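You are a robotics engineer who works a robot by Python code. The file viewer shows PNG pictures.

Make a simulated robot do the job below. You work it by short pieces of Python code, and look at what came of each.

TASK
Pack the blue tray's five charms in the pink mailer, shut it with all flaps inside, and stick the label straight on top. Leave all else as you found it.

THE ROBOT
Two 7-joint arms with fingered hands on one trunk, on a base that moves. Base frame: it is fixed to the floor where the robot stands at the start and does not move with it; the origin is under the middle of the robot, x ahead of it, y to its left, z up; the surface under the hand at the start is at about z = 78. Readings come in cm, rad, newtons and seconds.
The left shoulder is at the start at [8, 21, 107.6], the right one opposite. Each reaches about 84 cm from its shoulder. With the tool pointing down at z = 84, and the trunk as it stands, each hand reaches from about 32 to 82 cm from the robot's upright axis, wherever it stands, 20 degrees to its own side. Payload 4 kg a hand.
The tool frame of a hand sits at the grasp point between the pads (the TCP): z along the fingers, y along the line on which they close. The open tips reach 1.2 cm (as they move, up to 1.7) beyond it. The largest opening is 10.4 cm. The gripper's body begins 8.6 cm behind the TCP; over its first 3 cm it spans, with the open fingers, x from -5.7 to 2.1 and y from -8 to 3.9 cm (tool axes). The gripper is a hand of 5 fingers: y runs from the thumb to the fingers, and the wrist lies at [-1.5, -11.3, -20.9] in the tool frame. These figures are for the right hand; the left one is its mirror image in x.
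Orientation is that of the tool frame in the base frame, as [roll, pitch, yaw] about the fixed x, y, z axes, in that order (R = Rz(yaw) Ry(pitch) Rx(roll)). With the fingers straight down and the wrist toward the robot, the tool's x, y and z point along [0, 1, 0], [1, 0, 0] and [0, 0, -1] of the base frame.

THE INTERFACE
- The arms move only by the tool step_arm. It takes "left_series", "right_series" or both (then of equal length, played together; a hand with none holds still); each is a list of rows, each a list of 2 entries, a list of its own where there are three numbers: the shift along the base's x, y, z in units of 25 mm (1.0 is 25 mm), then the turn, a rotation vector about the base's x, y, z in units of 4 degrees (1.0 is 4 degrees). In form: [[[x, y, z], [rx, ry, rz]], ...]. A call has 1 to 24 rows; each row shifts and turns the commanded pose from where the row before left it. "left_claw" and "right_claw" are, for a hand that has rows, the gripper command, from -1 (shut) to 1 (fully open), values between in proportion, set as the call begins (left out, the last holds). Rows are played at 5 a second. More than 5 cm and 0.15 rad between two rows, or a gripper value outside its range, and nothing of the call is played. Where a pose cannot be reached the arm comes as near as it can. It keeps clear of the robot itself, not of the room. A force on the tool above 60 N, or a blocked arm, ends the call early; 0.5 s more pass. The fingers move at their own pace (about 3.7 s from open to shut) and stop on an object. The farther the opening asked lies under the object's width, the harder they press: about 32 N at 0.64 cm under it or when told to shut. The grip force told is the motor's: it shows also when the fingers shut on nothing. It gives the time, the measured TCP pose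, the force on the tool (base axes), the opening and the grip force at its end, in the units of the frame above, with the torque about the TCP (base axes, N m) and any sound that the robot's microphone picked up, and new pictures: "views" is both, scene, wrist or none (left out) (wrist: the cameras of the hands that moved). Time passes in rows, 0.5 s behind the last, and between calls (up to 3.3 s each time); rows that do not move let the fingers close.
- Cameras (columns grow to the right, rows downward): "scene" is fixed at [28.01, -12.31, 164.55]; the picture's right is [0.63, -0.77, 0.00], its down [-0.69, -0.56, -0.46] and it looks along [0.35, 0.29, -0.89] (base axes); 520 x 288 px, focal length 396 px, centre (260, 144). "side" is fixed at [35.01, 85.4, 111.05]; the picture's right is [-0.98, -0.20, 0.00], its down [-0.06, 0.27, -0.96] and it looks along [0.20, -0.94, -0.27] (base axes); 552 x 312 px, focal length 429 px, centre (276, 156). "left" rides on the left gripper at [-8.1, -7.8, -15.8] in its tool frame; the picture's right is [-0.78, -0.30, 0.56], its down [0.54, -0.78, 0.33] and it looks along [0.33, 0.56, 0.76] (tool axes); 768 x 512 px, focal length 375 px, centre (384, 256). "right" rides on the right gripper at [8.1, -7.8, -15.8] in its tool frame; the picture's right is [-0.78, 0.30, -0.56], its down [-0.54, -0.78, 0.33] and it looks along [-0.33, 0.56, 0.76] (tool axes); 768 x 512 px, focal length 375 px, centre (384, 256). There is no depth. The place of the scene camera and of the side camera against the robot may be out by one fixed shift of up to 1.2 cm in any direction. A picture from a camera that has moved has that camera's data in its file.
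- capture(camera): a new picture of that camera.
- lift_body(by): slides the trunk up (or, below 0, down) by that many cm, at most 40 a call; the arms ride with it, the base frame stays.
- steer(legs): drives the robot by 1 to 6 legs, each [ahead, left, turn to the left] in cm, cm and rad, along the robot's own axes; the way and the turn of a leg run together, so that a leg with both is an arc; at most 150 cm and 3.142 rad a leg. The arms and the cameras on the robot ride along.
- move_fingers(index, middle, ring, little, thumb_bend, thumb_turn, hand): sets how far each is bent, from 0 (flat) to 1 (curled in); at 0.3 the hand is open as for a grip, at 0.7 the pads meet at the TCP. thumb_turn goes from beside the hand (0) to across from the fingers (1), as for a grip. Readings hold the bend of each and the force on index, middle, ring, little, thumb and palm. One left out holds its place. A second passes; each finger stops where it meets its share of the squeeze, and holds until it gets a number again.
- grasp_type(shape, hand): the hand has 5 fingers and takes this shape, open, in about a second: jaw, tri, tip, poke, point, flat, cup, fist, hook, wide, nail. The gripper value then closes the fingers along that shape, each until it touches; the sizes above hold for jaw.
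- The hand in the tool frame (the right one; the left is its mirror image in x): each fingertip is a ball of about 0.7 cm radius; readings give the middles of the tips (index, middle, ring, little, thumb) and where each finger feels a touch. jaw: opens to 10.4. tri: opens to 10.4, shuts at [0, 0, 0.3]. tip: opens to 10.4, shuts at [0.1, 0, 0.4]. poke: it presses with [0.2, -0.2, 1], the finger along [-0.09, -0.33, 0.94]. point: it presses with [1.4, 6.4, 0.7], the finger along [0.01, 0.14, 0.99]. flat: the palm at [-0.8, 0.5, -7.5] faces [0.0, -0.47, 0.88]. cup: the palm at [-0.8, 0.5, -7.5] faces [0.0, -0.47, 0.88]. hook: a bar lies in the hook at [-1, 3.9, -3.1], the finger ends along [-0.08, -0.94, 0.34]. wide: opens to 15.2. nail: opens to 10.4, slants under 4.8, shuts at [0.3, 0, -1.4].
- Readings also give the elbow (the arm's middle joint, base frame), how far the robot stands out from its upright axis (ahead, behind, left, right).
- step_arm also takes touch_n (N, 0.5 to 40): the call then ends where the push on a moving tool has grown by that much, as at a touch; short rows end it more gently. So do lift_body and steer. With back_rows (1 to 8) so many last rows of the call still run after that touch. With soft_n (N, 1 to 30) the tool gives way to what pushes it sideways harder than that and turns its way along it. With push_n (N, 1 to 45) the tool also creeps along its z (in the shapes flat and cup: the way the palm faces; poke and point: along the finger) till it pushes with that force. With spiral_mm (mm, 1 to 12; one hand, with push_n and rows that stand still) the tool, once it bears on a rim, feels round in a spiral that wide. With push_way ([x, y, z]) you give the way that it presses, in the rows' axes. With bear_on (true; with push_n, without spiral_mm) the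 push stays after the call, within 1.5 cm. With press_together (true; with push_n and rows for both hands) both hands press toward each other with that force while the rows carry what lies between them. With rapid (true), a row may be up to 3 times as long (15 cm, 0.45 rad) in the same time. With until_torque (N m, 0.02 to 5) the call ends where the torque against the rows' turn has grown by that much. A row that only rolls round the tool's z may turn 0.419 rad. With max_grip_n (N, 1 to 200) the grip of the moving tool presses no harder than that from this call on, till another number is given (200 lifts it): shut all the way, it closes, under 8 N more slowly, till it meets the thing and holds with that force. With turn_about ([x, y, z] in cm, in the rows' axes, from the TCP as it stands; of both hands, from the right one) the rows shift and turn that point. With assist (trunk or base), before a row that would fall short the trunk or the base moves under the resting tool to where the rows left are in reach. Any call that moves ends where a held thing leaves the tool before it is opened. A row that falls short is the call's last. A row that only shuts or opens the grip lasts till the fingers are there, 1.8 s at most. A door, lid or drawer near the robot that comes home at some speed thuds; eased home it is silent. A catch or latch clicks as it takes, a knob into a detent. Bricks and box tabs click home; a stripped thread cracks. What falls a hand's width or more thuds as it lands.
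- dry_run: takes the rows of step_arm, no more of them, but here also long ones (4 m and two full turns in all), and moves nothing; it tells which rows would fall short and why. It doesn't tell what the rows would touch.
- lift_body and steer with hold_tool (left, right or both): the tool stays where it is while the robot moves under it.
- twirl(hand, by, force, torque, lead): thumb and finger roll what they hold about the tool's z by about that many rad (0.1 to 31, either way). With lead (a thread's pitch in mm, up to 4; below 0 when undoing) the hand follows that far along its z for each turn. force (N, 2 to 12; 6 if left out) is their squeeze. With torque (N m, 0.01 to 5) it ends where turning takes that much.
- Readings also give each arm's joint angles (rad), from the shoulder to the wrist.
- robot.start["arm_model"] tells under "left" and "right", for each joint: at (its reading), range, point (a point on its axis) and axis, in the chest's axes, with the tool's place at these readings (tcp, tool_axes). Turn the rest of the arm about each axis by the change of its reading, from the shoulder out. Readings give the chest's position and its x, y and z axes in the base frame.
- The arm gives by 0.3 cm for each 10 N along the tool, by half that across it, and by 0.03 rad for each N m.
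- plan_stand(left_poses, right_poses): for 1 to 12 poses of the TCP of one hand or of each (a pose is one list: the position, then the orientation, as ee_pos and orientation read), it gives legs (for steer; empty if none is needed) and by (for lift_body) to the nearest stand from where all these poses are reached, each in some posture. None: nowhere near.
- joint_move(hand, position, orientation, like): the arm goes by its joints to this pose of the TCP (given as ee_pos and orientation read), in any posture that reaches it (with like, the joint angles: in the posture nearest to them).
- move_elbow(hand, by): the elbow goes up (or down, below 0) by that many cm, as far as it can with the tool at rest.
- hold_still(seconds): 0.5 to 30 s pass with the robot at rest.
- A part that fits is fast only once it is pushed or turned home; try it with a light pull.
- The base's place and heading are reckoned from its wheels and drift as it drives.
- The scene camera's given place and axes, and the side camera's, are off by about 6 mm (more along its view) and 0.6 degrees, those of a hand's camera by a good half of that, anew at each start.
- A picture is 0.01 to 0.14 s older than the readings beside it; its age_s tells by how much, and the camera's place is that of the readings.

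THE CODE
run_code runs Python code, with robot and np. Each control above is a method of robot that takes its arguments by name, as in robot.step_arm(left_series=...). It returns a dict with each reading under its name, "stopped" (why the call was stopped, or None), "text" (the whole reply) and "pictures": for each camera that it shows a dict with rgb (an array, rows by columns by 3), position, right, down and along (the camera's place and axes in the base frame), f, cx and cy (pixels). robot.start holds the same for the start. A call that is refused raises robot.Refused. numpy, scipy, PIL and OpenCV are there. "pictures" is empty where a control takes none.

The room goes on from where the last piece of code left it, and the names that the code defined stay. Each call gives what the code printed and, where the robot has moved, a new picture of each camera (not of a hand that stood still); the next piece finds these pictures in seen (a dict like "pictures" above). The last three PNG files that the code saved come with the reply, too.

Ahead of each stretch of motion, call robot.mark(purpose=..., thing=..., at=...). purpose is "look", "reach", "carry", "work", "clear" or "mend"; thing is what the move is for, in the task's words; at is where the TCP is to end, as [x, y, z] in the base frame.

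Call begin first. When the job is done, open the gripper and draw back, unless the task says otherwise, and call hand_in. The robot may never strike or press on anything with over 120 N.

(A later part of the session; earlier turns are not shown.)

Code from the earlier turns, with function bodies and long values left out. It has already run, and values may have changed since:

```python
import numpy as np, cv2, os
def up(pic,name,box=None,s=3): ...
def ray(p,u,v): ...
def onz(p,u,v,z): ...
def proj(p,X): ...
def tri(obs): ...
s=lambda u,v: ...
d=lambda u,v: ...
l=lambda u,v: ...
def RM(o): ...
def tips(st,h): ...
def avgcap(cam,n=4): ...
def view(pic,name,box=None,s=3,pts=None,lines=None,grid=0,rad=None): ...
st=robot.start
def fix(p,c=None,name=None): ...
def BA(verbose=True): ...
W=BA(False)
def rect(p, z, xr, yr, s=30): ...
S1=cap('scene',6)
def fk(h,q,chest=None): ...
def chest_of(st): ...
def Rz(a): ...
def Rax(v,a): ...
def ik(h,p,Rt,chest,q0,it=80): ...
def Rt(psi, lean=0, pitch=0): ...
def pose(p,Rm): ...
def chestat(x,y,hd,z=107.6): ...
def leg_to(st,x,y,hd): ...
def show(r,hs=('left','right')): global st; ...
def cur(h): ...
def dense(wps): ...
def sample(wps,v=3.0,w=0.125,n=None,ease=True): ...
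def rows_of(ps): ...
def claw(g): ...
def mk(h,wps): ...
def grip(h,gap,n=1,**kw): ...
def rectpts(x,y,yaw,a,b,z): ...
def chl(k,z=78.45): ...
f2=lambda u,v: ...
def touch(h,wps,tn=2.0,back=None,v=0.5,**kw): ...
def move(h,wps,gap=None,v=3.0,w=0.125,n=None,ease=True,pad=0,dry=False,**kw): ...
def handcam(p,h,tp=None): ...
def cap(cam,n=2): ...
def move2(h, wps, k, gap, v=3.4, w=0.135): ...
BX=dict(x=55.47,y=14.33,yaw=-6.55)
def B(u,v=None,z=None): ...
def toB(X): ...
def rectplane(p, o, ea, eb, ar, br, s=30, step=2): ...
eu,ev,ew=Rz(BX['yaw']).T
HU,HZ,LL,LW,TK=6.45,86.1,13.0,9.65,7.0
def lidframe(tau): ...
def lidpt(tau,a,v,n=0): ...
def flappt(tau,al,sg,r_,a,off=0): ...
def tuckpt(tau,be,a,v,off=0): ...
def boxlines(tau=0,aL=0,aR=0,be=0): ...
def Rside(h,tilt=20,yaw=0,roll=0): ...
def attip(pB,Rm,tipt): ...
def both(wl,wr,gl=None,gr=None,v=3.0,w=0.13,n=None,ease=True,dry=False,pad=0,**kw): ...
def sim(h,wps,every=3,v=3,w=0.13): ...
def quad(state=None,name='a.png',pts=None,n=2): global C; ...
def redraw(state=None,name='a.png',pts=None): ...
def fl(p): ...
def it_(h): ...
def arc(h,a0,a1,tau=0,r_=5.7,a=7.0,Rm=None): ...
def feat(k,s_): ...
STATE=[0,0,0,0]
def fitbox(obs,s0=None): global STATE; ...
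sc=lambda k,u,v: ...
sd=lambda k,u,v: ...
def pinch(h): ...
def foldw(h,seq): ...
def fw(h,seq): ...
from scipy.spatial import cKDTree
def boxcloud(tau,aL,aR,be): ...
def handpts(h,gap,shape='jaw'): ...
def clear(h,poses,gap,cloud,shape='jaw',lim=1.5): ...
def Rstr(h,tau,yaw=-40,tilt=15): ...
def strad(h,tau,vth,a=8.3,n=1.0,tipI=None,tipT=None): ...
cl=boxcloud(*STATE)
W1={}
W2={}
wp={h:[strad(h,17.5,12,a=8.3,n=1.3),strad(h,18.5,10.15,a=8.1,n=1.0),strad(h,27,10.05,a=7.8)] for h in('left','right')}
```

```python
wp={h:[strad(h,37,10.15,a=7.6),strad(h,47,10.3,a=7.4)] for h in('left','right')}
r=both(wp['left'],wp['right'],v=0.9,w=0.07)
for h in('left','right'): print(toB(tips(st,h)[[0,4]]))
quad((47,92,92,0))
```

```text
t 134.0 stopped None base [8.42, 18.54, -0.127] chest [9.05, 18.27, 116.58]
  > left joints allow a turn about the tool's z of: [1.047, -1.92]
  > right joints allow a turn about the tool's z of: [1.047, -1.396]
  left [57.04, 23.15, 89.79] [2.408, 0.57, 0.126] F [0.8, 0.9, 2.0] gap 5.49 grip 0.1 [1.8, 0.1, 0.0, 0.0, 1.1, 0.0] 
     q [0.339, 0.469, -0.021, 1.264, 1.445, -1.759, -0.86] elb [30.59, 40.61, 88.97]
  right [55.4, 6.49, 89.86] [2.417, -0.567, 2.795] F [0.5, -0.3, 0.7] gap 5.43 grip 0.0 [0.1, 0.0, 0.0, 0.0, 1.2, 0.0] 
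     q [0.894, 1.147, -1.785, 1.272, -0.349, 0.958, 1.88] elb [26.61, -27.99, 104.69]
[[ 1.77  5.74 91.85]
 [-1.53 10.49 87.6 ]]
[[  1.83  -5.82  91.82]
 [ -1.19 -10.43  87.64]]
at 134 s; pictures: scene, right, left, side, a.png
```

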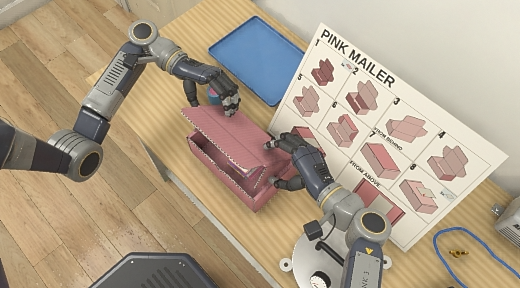

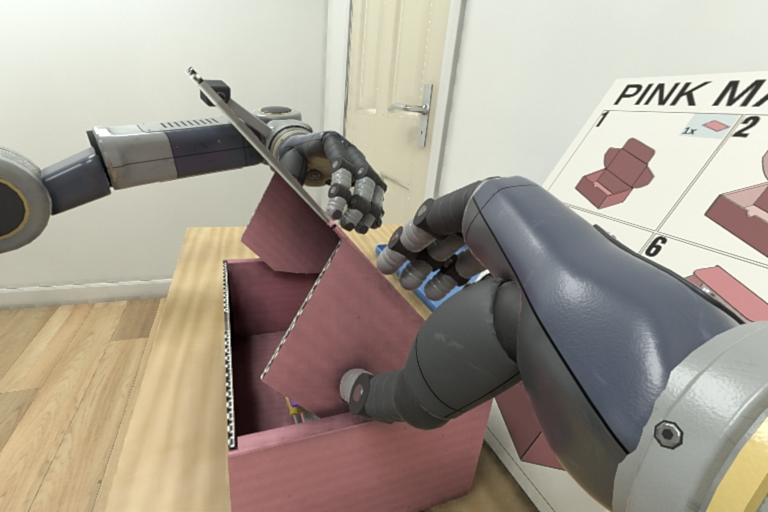

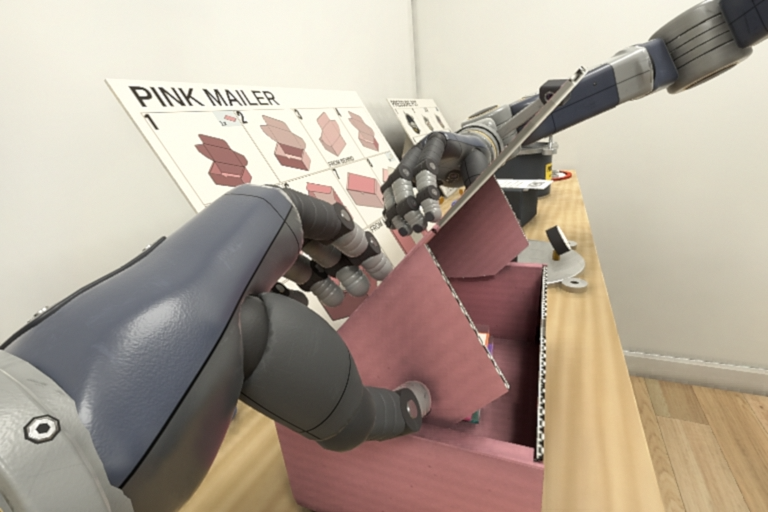

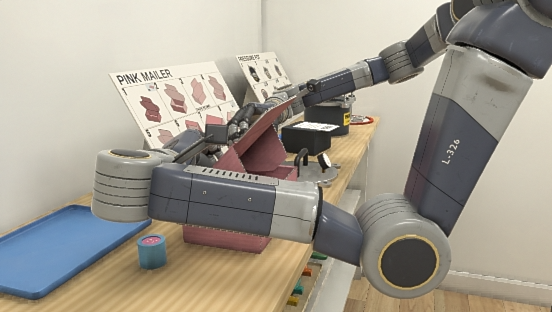

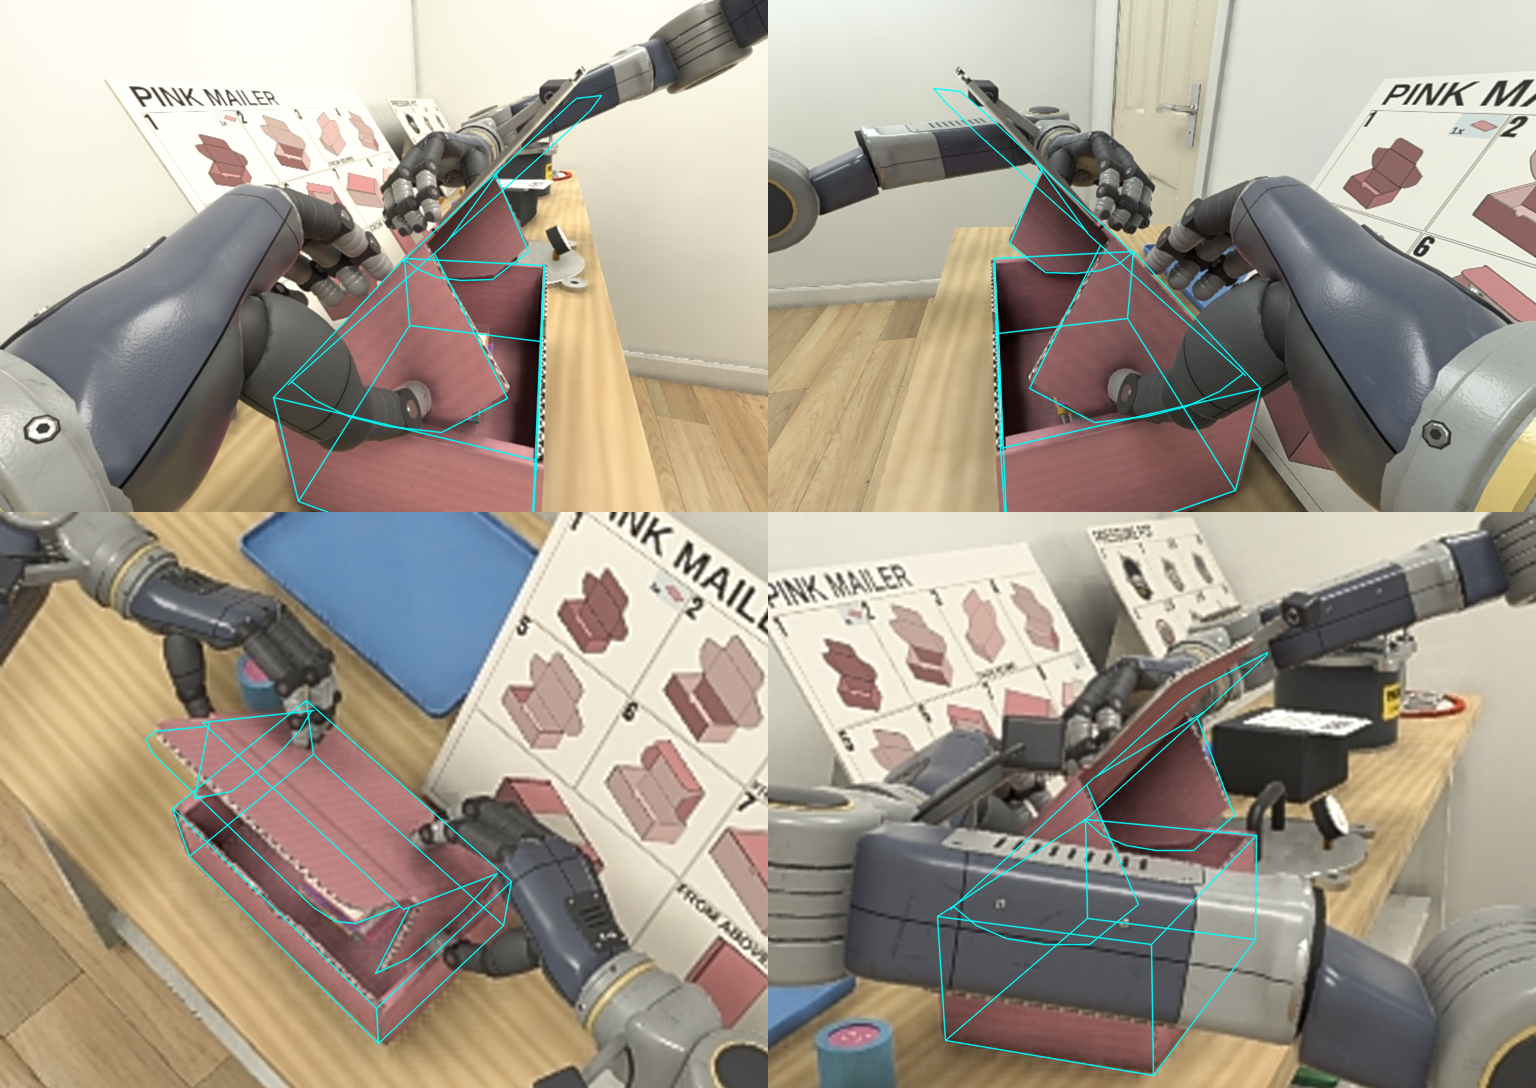

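```python
fitbox([sc('FLt',173,809),sc('FRb',379,1044),sc('FRt',378,1008),('right','FLt',222,260),('left','FRt',548,264),('left','lidL',431,236),('right','lidR',332,226),('left','upL',507,387),('right','upR',263,378),('left','upR',529,243),('right','upL',241,239)],[45,92,92,-4])
redraw(STATE)
pA=tuckpt(STATE[0],-4,5.6,0,0.15);print(pA)
def Rf(p,yaw=0): return Rt(BX['yaw']+yaw,0,p)
tpin=[0,0,0.35]
pin=attip(pA,Rf(44),tpin)
wr=[(cur('right')[0]+ev*-3+ew*1.2,cur('right')[1]),(B(-4.5,-18,95.5),Rside('right',28,35,20)),(pin[0]-ev*13.5,Rf(44,8)),pin]
cl=boxcloud(STATE[0],92,92,-4)
ps=sample(mk('right',wr));print(len(ps));clear('right',ps,5.5,cl);sim('right',wr+[attip(tuckpt(47,75,5.6,0),Rf(100),tpin)],3)
move('right',wr,dry=True,w=0.14,v=3.3)
```

```text
{'x': 55.66, 'y': 14.81, 'yaw': -6.29} [44.4 91.8 92.1 -4. ] res [-0.1  0.1 -0.1 -0.1 -0.3  0.1  1.2 -0.6 -1.5  0.2  1.7 -1.8 -0.3 -0.7 -0.5 -0.1 -0.1  0.2 -0.5  0.7  0.1 -0.1]
[-6.16  0.   99.75]
28
right 0 [ 0.65 -8.3  89.86] ['walls:thumb 1.0', 'lid:idx -0.2', 'flaps:thumb -0.2']
right 1 [ 0.68 -9.21 90.21] ['walls:thumb 1.4', 'lid:idx 0.0', 'flaps:thumb 0.7']
right 2 [  0.66 -11.14  90.98] ['lid:idx 0.5', 'flaps:idx 1.2']
right 3 [  0.14 -13.02  91.96] ['lid:idx 1.3', 'flaps:idx 1.5']
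right 0 tcp [ 0.65 -8.3  89.86] cam [ -6.44 -23.47  99.69] wr [  0.88 -31.36  95.92] el [-24.19 -45.79 104.16] 0.0 0.79 [ 0.89  1.13 -1.77  1.27 -0.38  0.96  1.89]
right 3 tcp [  0.13 -13.04  91.97] cam [ -8.19 -27.69 101.62] wr [ -1.75 -36.16  97.5 ] el [-28.49 -48.16 104.25] 0.0 0.79 [ 1.07  1.14 -1.75  1.36 -0.41  0.97  1.97]
right 6 tcp [ -1.15 -15.19  93.  ] cam [-13.5  -26.9  102.35] wr [-10.83 -36.62  97.  ] el [-37.15 -49.8  103.15] 0.0 0.47 [ 1.4   1.09 -1.9   1.68 -0.36  0.6   2.01]
right 9 tcp [ -2.38 -16.57  93.74] cam [-17.45 -24.08 103.4 ] wr [-18.82 -33.51  97.13] el [-44.41 -48.63 101.7 ] 0.0 0.19 [ 1.68  1.02 -2.09  1.96 -0.15  0.19  1.83]
right 12 tcp [ -3.75 -17.66  94.65] cam [-19.83 -20.35 105.19] wr [-24.86 -25.32  98.44] el [-47.89 -44.64  97.53] 11.4 0.0 [ 1.87  0.84 -2.37  2.21 -0.49 -0.2   2.01]
right 15 tcp [ -5.27 -17.4   97.25] cam [-21.74 -16.71 107.5 ] wr [-27.21 -25.27 102.31] el [-43.12 -50.61 105.32] 0.0 0.2 [ 1.64  1.14 -2.36  2.37 -0.81 -0.76  2.38]
right 18 tcp [ -5.87 -16.14  98.81] cam [-23.05 -12.7  107.16] wr [-27.83 -22.87 105.2 ] el [-37.01 -51.44 107.16] 0.0 0.1 [ 1.42  1.21 -2.29  2.46 -0.67 -1.02  1.96]
right 21 tcp [ -6.5  -12.88 100.01] cam [-24.12  -7.12 105.8 ] wr [-28.77 -17.44 107.22] el [-28.8  -47.04 101.95] 0.0 0.07 [ 1.08  1.03 -2.16  2.5  -0.59 -1.41  1.41]
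right 24 tcp [ -6.48  -4.   100.01] cam [-23.59   3.05 105.88] wr [-28.98  -6.89 107.36] el [-30.61 -30.46  88.77] 0.0 0.28 [ 0.52  0.38 -1.72  2.29 -0.88 -1.53  0.94]
right 27 tcp [-6.67  0.09 98.36] cam [-24.09   8.35 100.72] wr [-30.36  -1.17 100.76] el [-44.93 -23.6   87.01] 0.0 0.54 [ 0.21 -0.16 -1.3   2.03 -1.55 -1.05  1.13]
right 30 tcp [-7.32  0.08 95.15] cam [-24.48   8.03  90.76] wr [-30.16  -1.6   88.49] el [-47.07 -26.45  87.7 ] 0.0 0.61 [-0.29 -0.23 -0.71  1.71 -2.25 -1.06  1.89]
right 33 tcp [-8.05  0.01 92.29] cam [-22.63   8.06  82.3 ] wr [-27.28  -1.54  78.27] el [-42.61 -25.96  86.81] 0.0 0.33 [-0.58 -0.09 -0.44  1.29 -2.53 -1.46  2.22]
right 34 tcp [-8.15 -0.   91.94] cam [-22.27   8.09  81.35] wr [-26.78  -1.5   77.12] el [-41.94 -25.63  86.71] 0.0 0.31 [-0.62 -0.06 -0.4   1.23 -2.55 -1.52  2.24]
25 every row is in reach
right fingertips at the last pose, as now bent (base frame): [[51.9, 14.9, 102.2], [51.8, 13.2, 102.2], [51.5, 11.5, 102.5], [50.6, 10.1, 103.6], [46.8, 14.6, 97.4]]
at 134 s; pictures: scene, side, a.png
```

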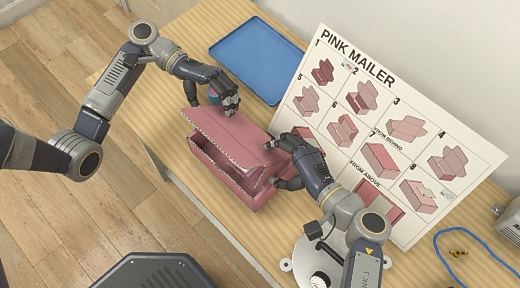

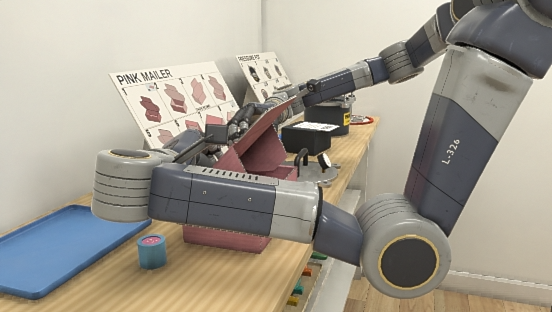

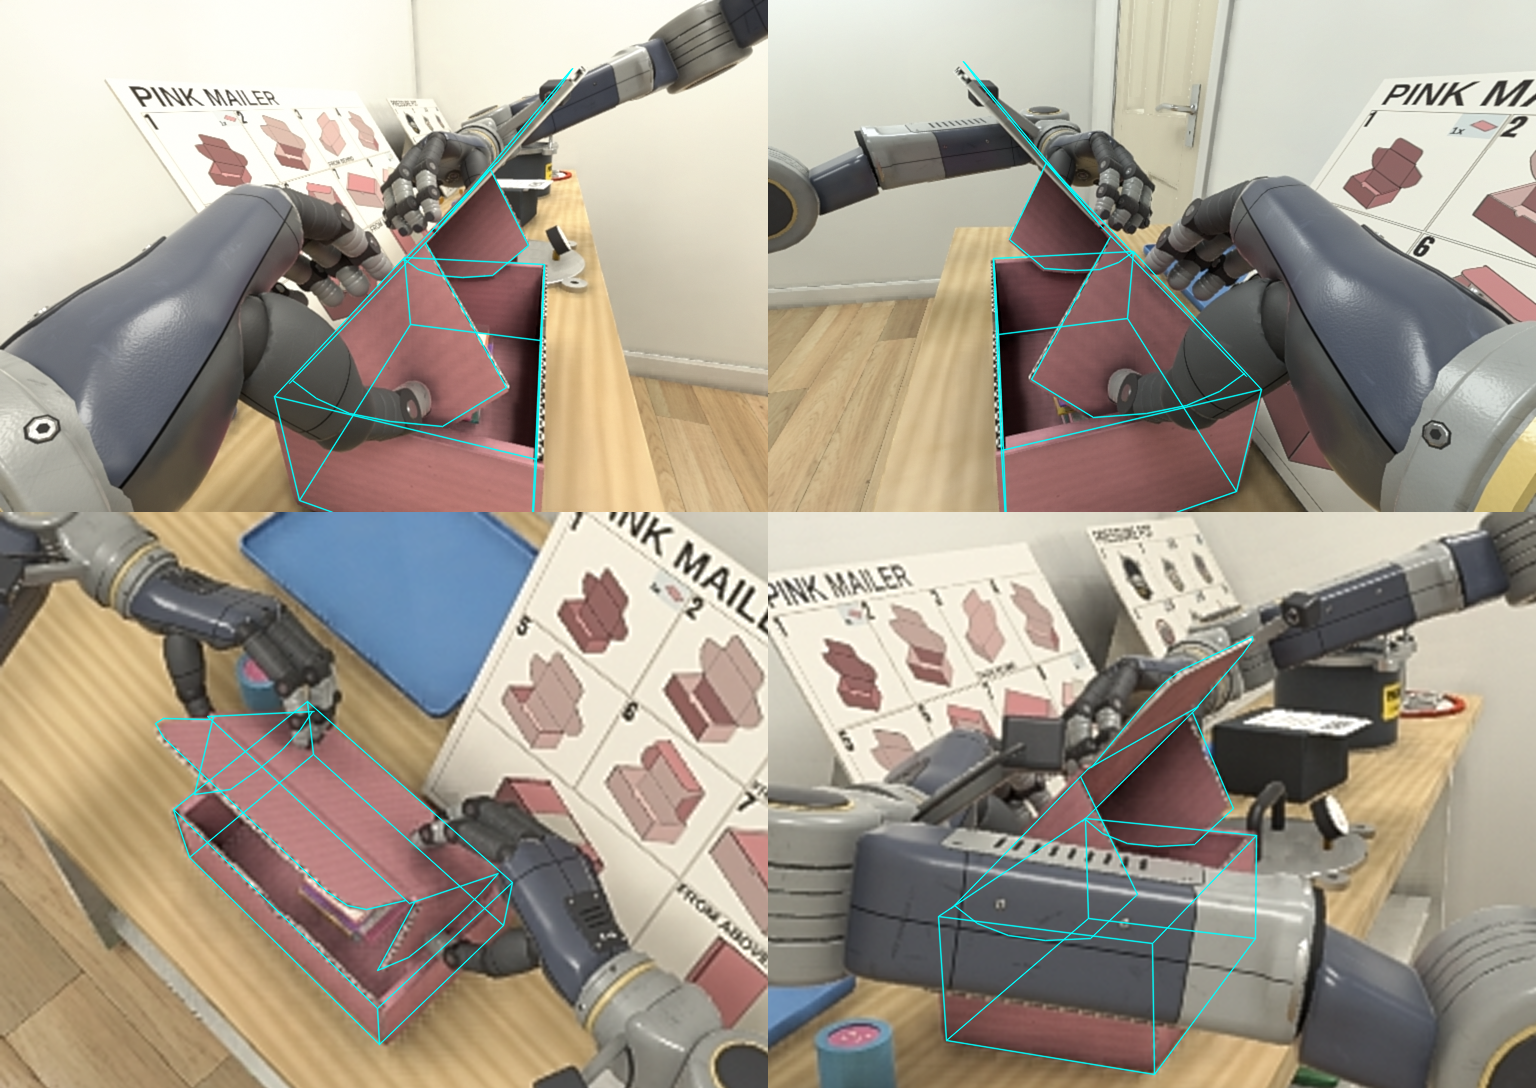

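```python
pA=tuckpt(44.8,0,5.6,0,0.15);pin=attip(pA,Rf(46),tpin)
wr=[(cur('right')[0]+ev*-3+ew*1.4+eu*0.4,cur('right')[1]),(B(-4.5,-18,95.5),Rside('right',28,35,20)),(pin[0]-ev*13.5,Rf(46,8)),pin]
robot.mark(purpose='reach',thing='front flap of the pink mailer',at=fl(pin[0]))
r=move('right',wr,w=0.145,v=3.8,n=24)
print(toB(tips(st,'right')),st['left_finger forces'])
quad((44.6,90,90,0))
```

```text
t 140.4 stopped None base [8.42, 18.54, -0.127] chest [8.85, 18.19, 116.65]
  > right joints allow a turn about the tool's z of: [2.967, -4.712]
  right [48.89, 15.73, 99.75] [2.336, 0.004, 1.462] F [0.3, 0.1, -0.2] gap 5.44 grip 0.0 [0.1, 0.1, 0.1, 0.0, 0.1, 0.0] 
     q [0.099, 0.468, -1.51, 2.126, -0.976, -1.719, 1.061] elb [26.53, -8.68, 89.76]
[[ -4.23   0.78 101.91]
 [ -4.26  -0.84 101.96]
 [ -4.33  -2.64 102.24]
 [ -5.13  -4.14 103.22]
 [ -9.03   0.08  96.98]] [2.4, 0.0, 0.0, 0.0, 1.3, 0.0]
at 141 s; pictures: scene, right, side, a.png
```

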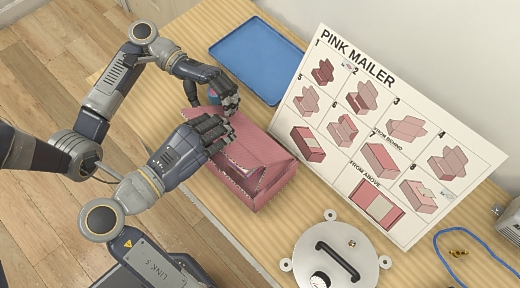

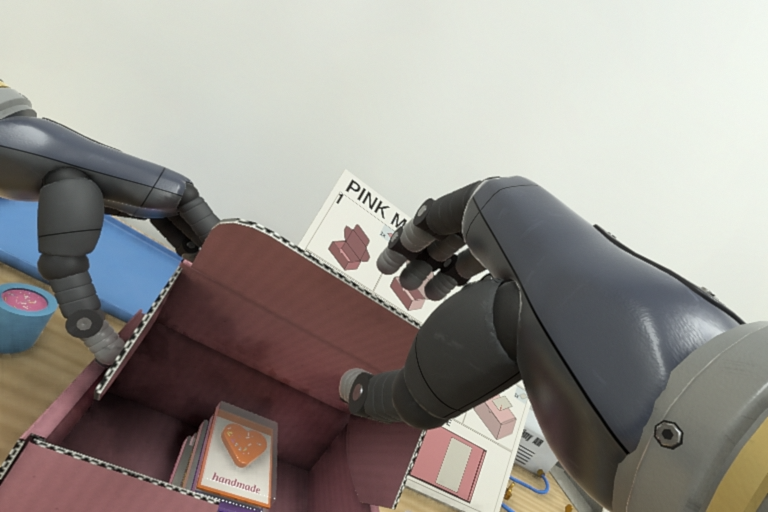

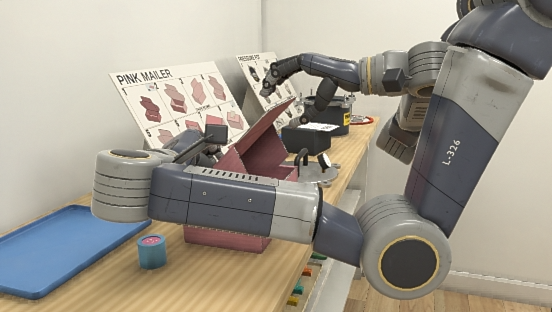

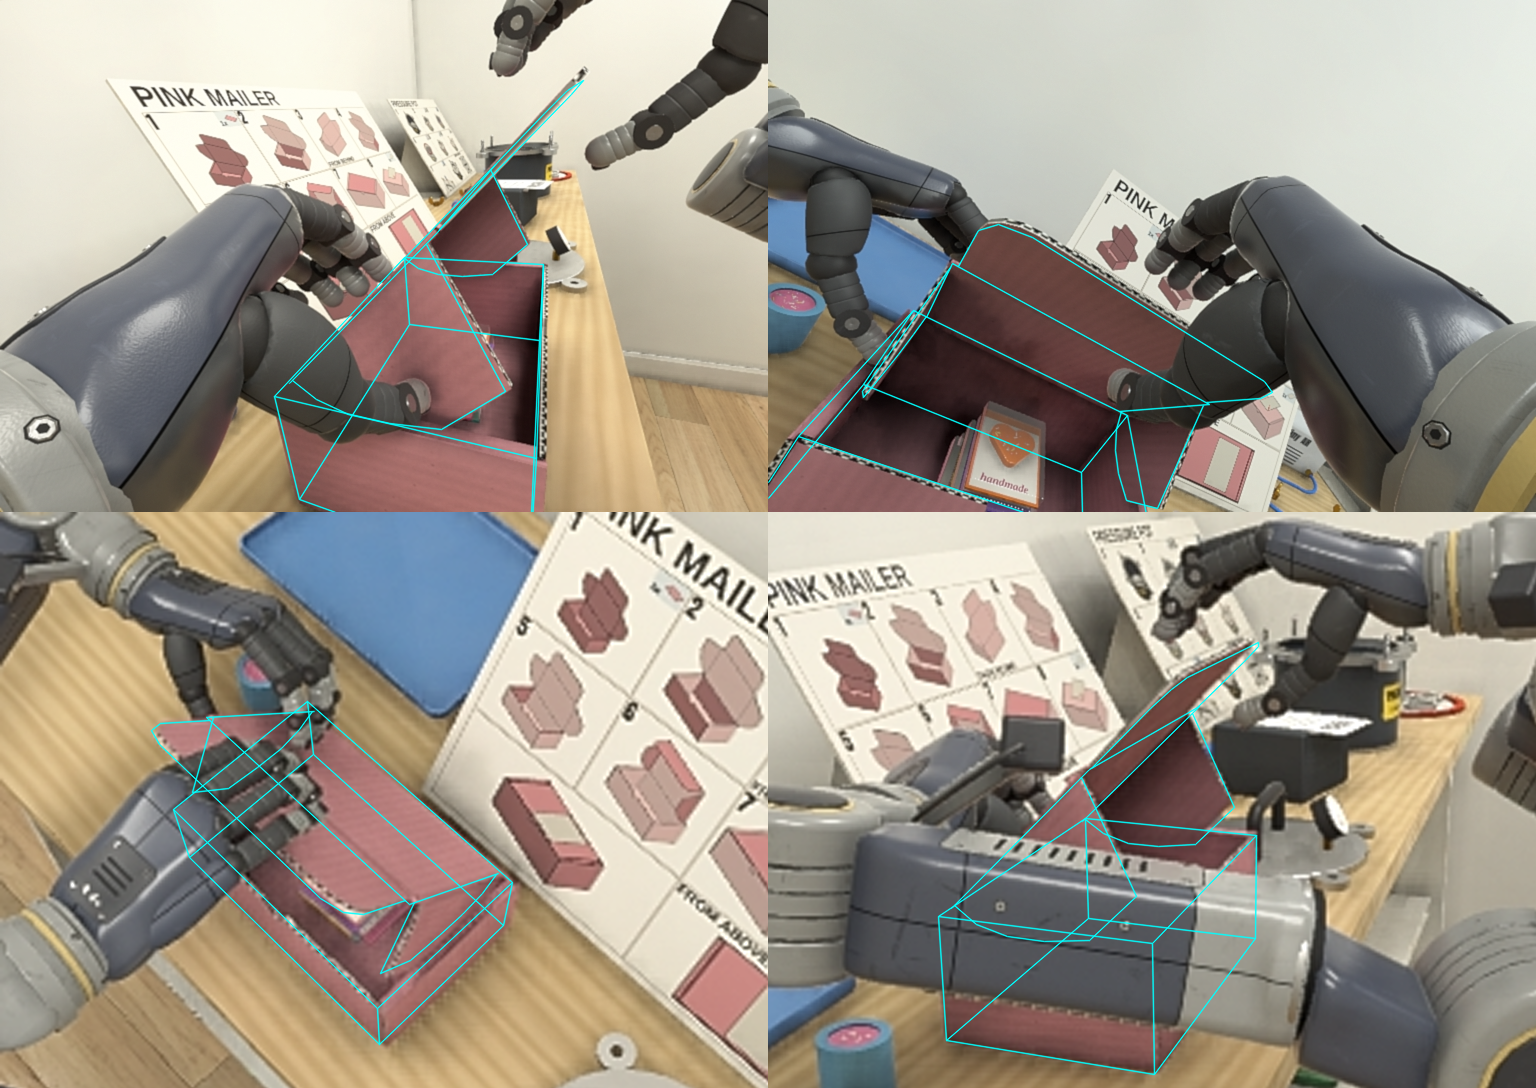

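```python
V0=1.5;SP=5.3
pin=attip(tuckpt(44.4,0,SP,V0,0.2),Rf(46),tpin)
r=move('right',[pin],gap=0,n=3,pad=8,max_grip_n=15)
print(st['right_fingertips'],toB(tips(st,'right')),st['left_finger forces'])
if st['right_finger_force']>8 and st['right_finger_gap']<1.2:
    f=np.array(st['right_fingertips']);tpn=((f[0]+f[1])/2+f[4])/2;tpn[0]=0;print(tpn)
    robot.mark(purpose='work',thing='front flap of the pink mailer',at=fl(B(tuckpt(50,108,SP,V0))))
    r=move('right',[attip(tuckpt(44.6,b,SP,V0,0.15),Rf(p),tpn) for b,p in[(8,60),(20,73),(30,82),(40,90)]],w=0.09,v=0.7)
    print(st['right_fingertips'],toB(tips(st,'right')),st['left_finger forces'],st['right_moment'])
quad((44.6,90,90,40))
```

```text
t 143.2 stopped None base [8.42, 18.54, -0.127] chest [8.84, 18.19, 116.65]
  > right joints allow a turn about the tool's z of: [2.967, -4.712]
  right [49.31, 16.9, 99.58] [2.337, 0.006, 1.462] F [-1.1, -1.5, 1.4] gap 0.0 grip 15.0 [11.0, 2.8, 0.9, 1.6, 15.8, 0.0] 
     q [0.019, 0.492, -1.447, 2.079, -0.958, -1.731, 1.075] elb [27.25, -7.65, 90.28]
[[0.68, 0.17, 0.38], [-1.18, 0.27, 0.28], [-2.72, 0.42, -0.03], [-4.25, 0.29, -1.23], [-0.05, -1.01, 0.22]] [[ -6.15   2.06  99.43]
 [ -6.15   0.2   99.59]
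 [ -6.27  -1.34  99.92]
 [ -7.22  -2.86 100.67]
 [ -7.08   1.32  98.7 ]] [2.0, 0.0, 0.0, 0.0, 1.2, 0.1]
[ 0.   -0.4   0.28]
t 145.9 stopped None base [8.42, 18.54, -0.127] chest [8.81, 18.21, 116.69]
  > right joints allow a turn about the tool's z of: [1.571, -4.363]
  right [47.73, 17.21, 96.47] [1.578, -0.001, 1.464] F [-2.9, -0.1, 2.9] gap 0.0 grip 15.3 [11.8, 3.2, 1.6, 2.9, 17.8, 0.1] 
     q [0.367, 0.452, -2.051, 1.552, -1.784, -1.733, 1.728] elb [25.41, -11.77, 90.23]
[[0.68, 0.35, 0.4], [-1.18, 0.27, 0.28], [-2.72, 0.42, -0.03], [-4.21, 0.55, -1.06], [0.15, -1.04, 0.31]] [[-7.74  2.2  96.82]
 [-7.86  0.34 96.74]
 [-8.16 -1.2  96.89]
 [-9.19 -2.7  97.02]
 [-7.84  1.67 95.43]] [1.2, 0.0, 0.0, 0.0, 1.3, 0.1] [-0.11, 0.15, -0.04]
at 146 s; pictures: scene, right, side, a.png
```

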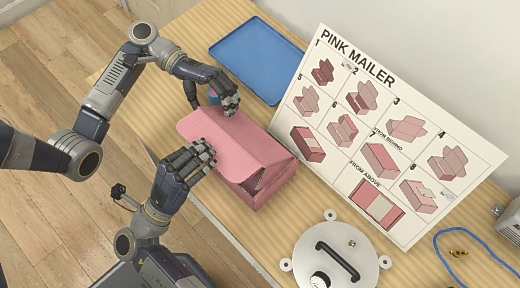

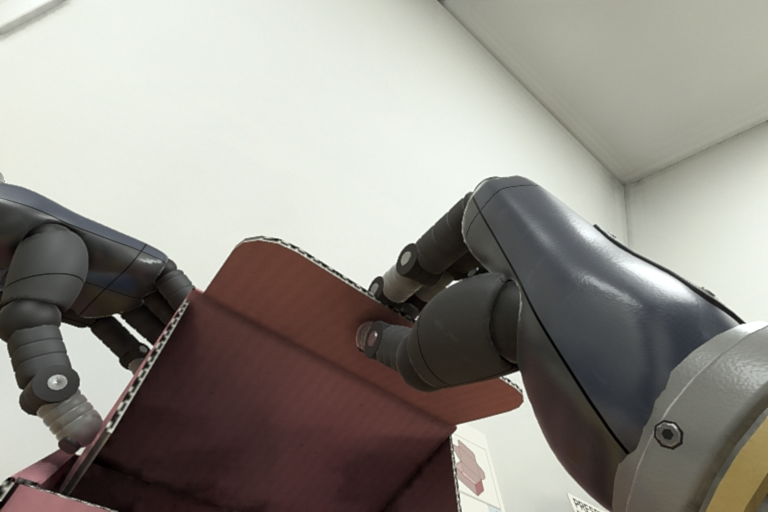

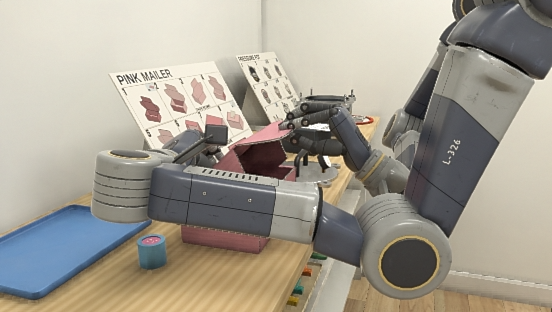

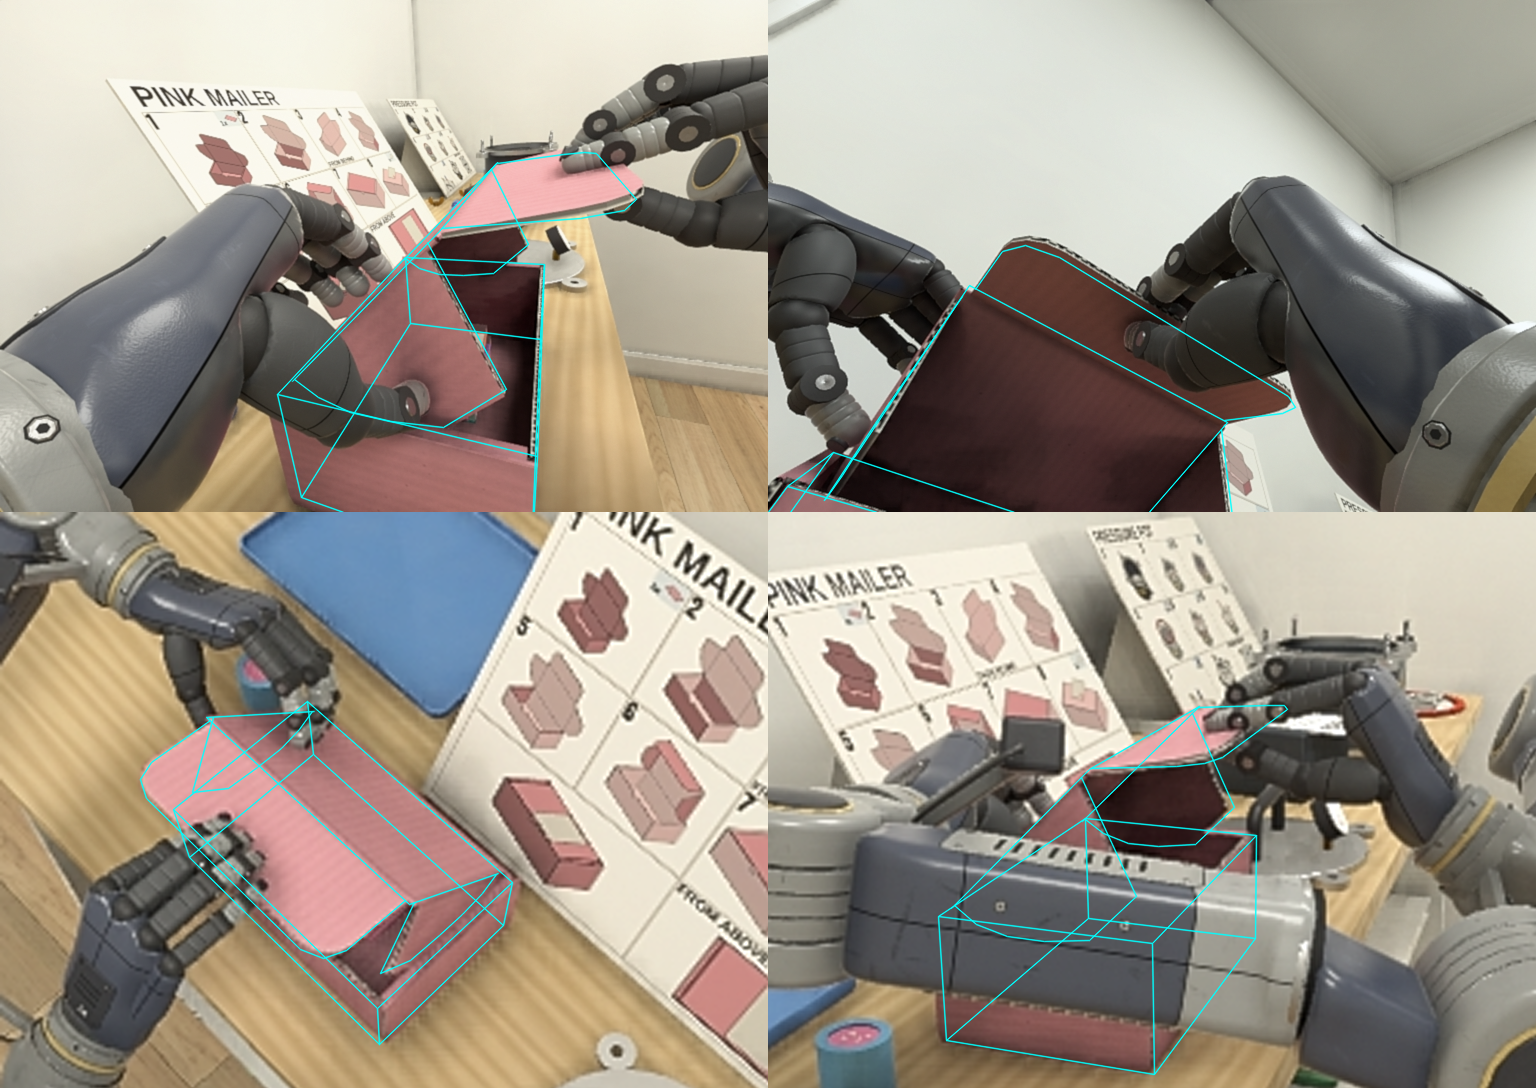

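```python
BX['x']+=0.35;BX['y']-=0.04
p0=toB(cur('right')[0]+cur('right')[1]@tpn);cr=lidpt(45.8,LL,0);dd=p0-cr;print(p0,cr,np.hypot(dd[0],dd[2]),np.degrees(np.arctan2(-dd[0],dd[2]))-45.8)
r=move('right',[attip(tuckpt(45.8,b,SP,V0+.2,0.15),Rf(p),tpn) for b,p in[(52,95),(66,100),(80,104)]],w=0.06,v=0.7)
print(st['right_fingertips'],toB(tips(st,'right')),st['left_finger forces'],st['left_wrist_force'],st['right_moment'])
quad((45.8,90,90,80))
```

```text
[-8.22  1.52 96.07] [-2.87  0.   95.16] 5.431659984042268 34.55664781584238
t 148.0 stopped None base [8.42, 18.54, -0.127] chest [8.82, 18.2, 116.68]
  > right joints allow a turn about the tool's z of: [1.047, -5.236]
  right [48.68, 17.32, 92.59] [1.324, 0.004, 1.461] F [-2.1, -1.3, 1.2] gap 0.0 grip 15.1 [9.1, 3.8, 3.2, 2.4, 16.6, 0.0] 
     q [0.213, 0.307, -1.71, 1.131, -2.131, -1.782, 2.042] elb [21.71, -8.61, 88.27]
[[0.68, 0.35, 0.4], [-1.02, 0.45, 0.28], [-2.77, 0.42, -0.05], [-4.17, 0.62, -1.17], [0.12, -1.06, 0.31]] [[-7.26  2.41 93.02]
 [-7.4   0.71 93.1 ]
 [-7.72 -1.04 93.  ]
 [-8.85 -2.44 92.92]
 [-7.01  1.85 91.64]] [0.7, 0.3, 0.1, 0.0, 1.4, 0.1] [1.3, 0.5, 0.0] [-0.13, 0.13, -0.08]
at 148 s; pictures: scene, right, side, a.png
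```

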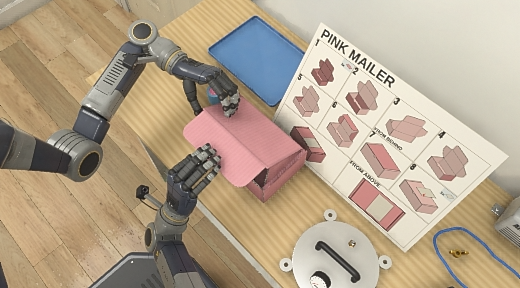

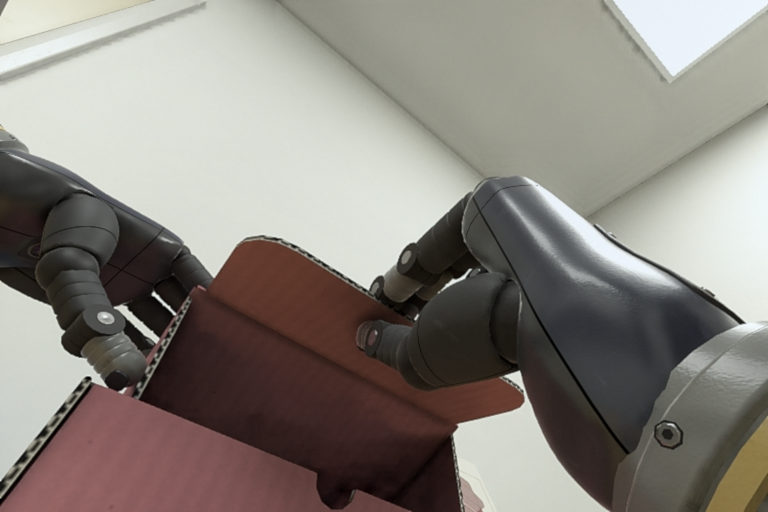

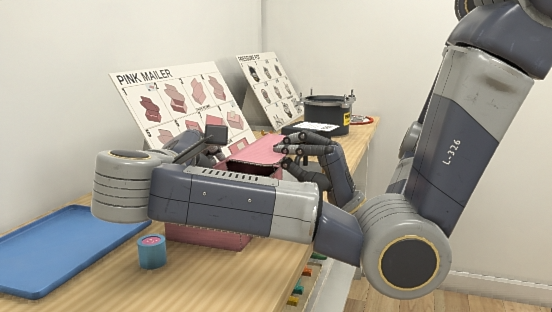

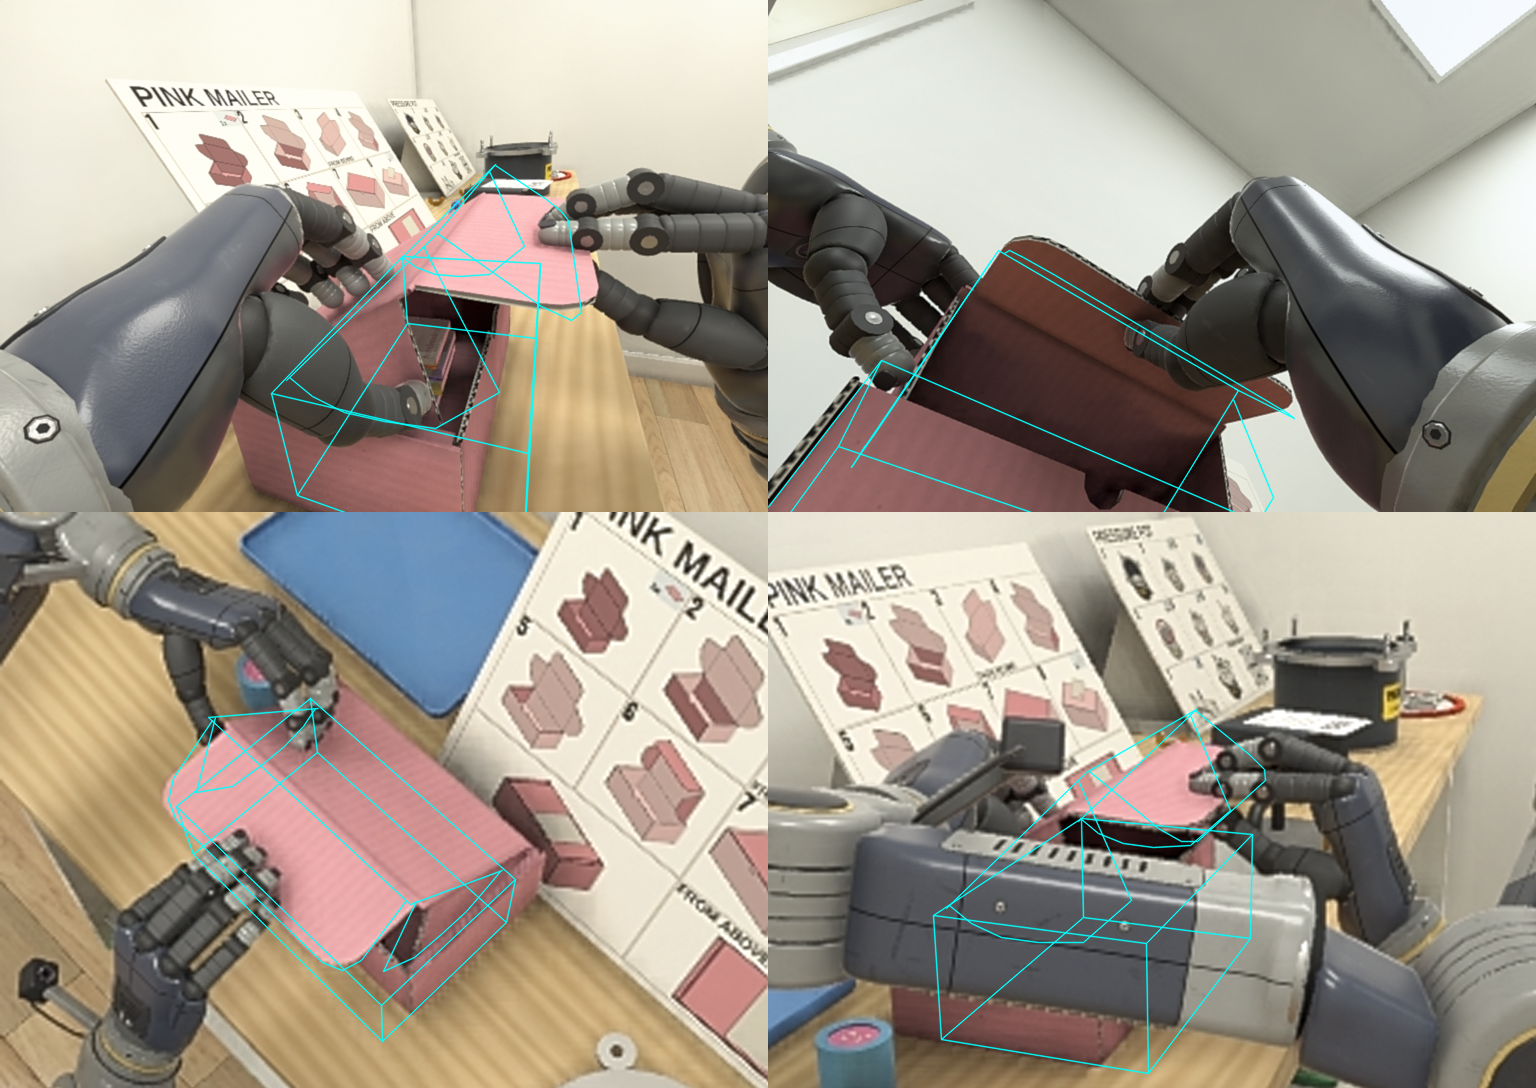

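```python
fitbox([sc('FRb',409,1013),sc('BRt',545,853),sd('FLb',1104,1063),sd('BLb',893,1031),('left','FLt',457,446),('left','BLb',250,484),('right','FLt',88,380),('left','lidL',412,290),('left','lidR',485,194),('right','lidL',200,288),('right','lidR',456,426)],[60,90,90,36])
redraw(STATE)
dif=np.abs(C['scene']['rgb'].astype(int)-S1['rgb'].astype(int)).sum(2)
a_=cv2.cvtColor(C['scene']['rgb'][30:170,370:500],cv2.COLOR_RGB2GRAY).astype(np.float32);b_=cv2.cvtColor(S1['rgb'][30:170,370:500],cv2.COLOR_RGB2GRAY).astype(np.float32)
print('sheet shift px',cv2.phaseCorrelate(a_,b_))
eu,ev,ew=Rz(BX['yaw']).T
Rbk=Rside('left',30,-55);tIo=[-0.6,5.85,0.3]
p,Rm=cur('left')
wl=[(p+eu*1.5+ew*1.3+ev*1.5,Rm),attip((8.0,4.5,90),Rstr('left',18,-50,24),tIo),attip((8.3,2.3,85.0),Rbk,tIo)]
cl=boxcloud(*STATE);ps=sample(mk('left',wl),v=1.5,w=0.1);print(len(ps));clear('left',ps,lambda i:min(10.4,5.5+0.56*(i+1)),cl);sim('left',wl,3);move('left',wl,v=1.5,w=0.1,dry=True)
```

```text
{'x': 58.9, 'y': 14.71, 'yaw': -6.58} [59.3 90.  90.  36. ] res [-0.8 -0.3 -1.7 -0.5 -2.1  1.6  1.3  0.9 -0.1 -1.4  2.6  0.3  0.9  1.4 -0.1  0.2 -0.7  0.  -0.8 -0.1  0.3 -0.3]
sheet shift px ((0.5039906327786241, -0.015596836105842726), 0.9978503903489054)
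13
left 0 [-2.81  8.35 89.8 ] ['walls:thumb 0.7', 'lid:mid -0.0', 'flaps:thumb -0.1']
left 1 [-2.6   8.67 90.11] ['walls:thumb 0.9', 'lid:mid 0.5', 'flaps:thumb 0.4']
left 2 [-2.1   9.36 90.72] ['flaps:thumb 1.2']
left 10 [ 5.3   8.09 86.01] ['walls:idx 0.9', 'lid:idx 0.9']
left 11 [ 5.38  7.63 85.07] ['walls:thumb 0.7', 'lid:idx 1.0', 'sheet:mid 0.9']
left 12 [ 5.4   7.41 84.63] ['walls:thumb 0.5', 'lid:idx 1.3', 'flaps:thumb 1.4', 'sheet:mid 0.5']
left 0 tcp [-2.81  8.35 89.8 ] cam [-9.86 23.24 99.76] wr [-2.77 31.45 95.74] el [-31.    23.38  89.22] 0.0 0.27 [ 0.41  0.48 -0.12  1.24  1.48 -1.74 -0.86]
left 3 tcp [ 1.35  9.92 90.61] cam [ -4.42  24.43 101.87] wr [ 2.47 32.7  97.59] el [-26.8   27.9   92.63] 0.0 0.34 [ 0.52  0.7  -0.39  1.01  1.61 -1.67 -0.82]
left 6 tcp [ 4.96  9.25 88.42] cam [  4.33  22.1  102.73] wr [10.4  30.55 97.66] el [-19.54  28.5   99.61] 0.0 0.32 [ 0.39  1.02 -0.59  0.5   1.68 -1.69 -0.76]
left 9 tcp [ 5.4   7.41 84.63] cam [ 8.85 19.12 99.52] wr [ 16.22  21.36 103.38] el [-13.5   21.26 107.98] 16.3 0.0 [ 0.07  1.33 -0.58  0.03  1.61 -1.76 -1.03]
12 left hand would fall short: row 11 (row 11: joint 4 at its end (1 is at the shoulder); short by 1.0 cm and 0.052 rad; the last pose is in reach with the trunk moved by -5.0 cm; with assist the robot looks for a place from which the rows are in reach)
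left fingertips at the last pose, as now bent (base frame): [[66.1, 18.0, 84.9], [66.9, 18.4, 83.4], [67.8, 19.0, 82.3], [69.5, 19.7, 81.5], [63.2, 24.2, 84.4]]
at 148 s; pictures: scene, side, a.png
```

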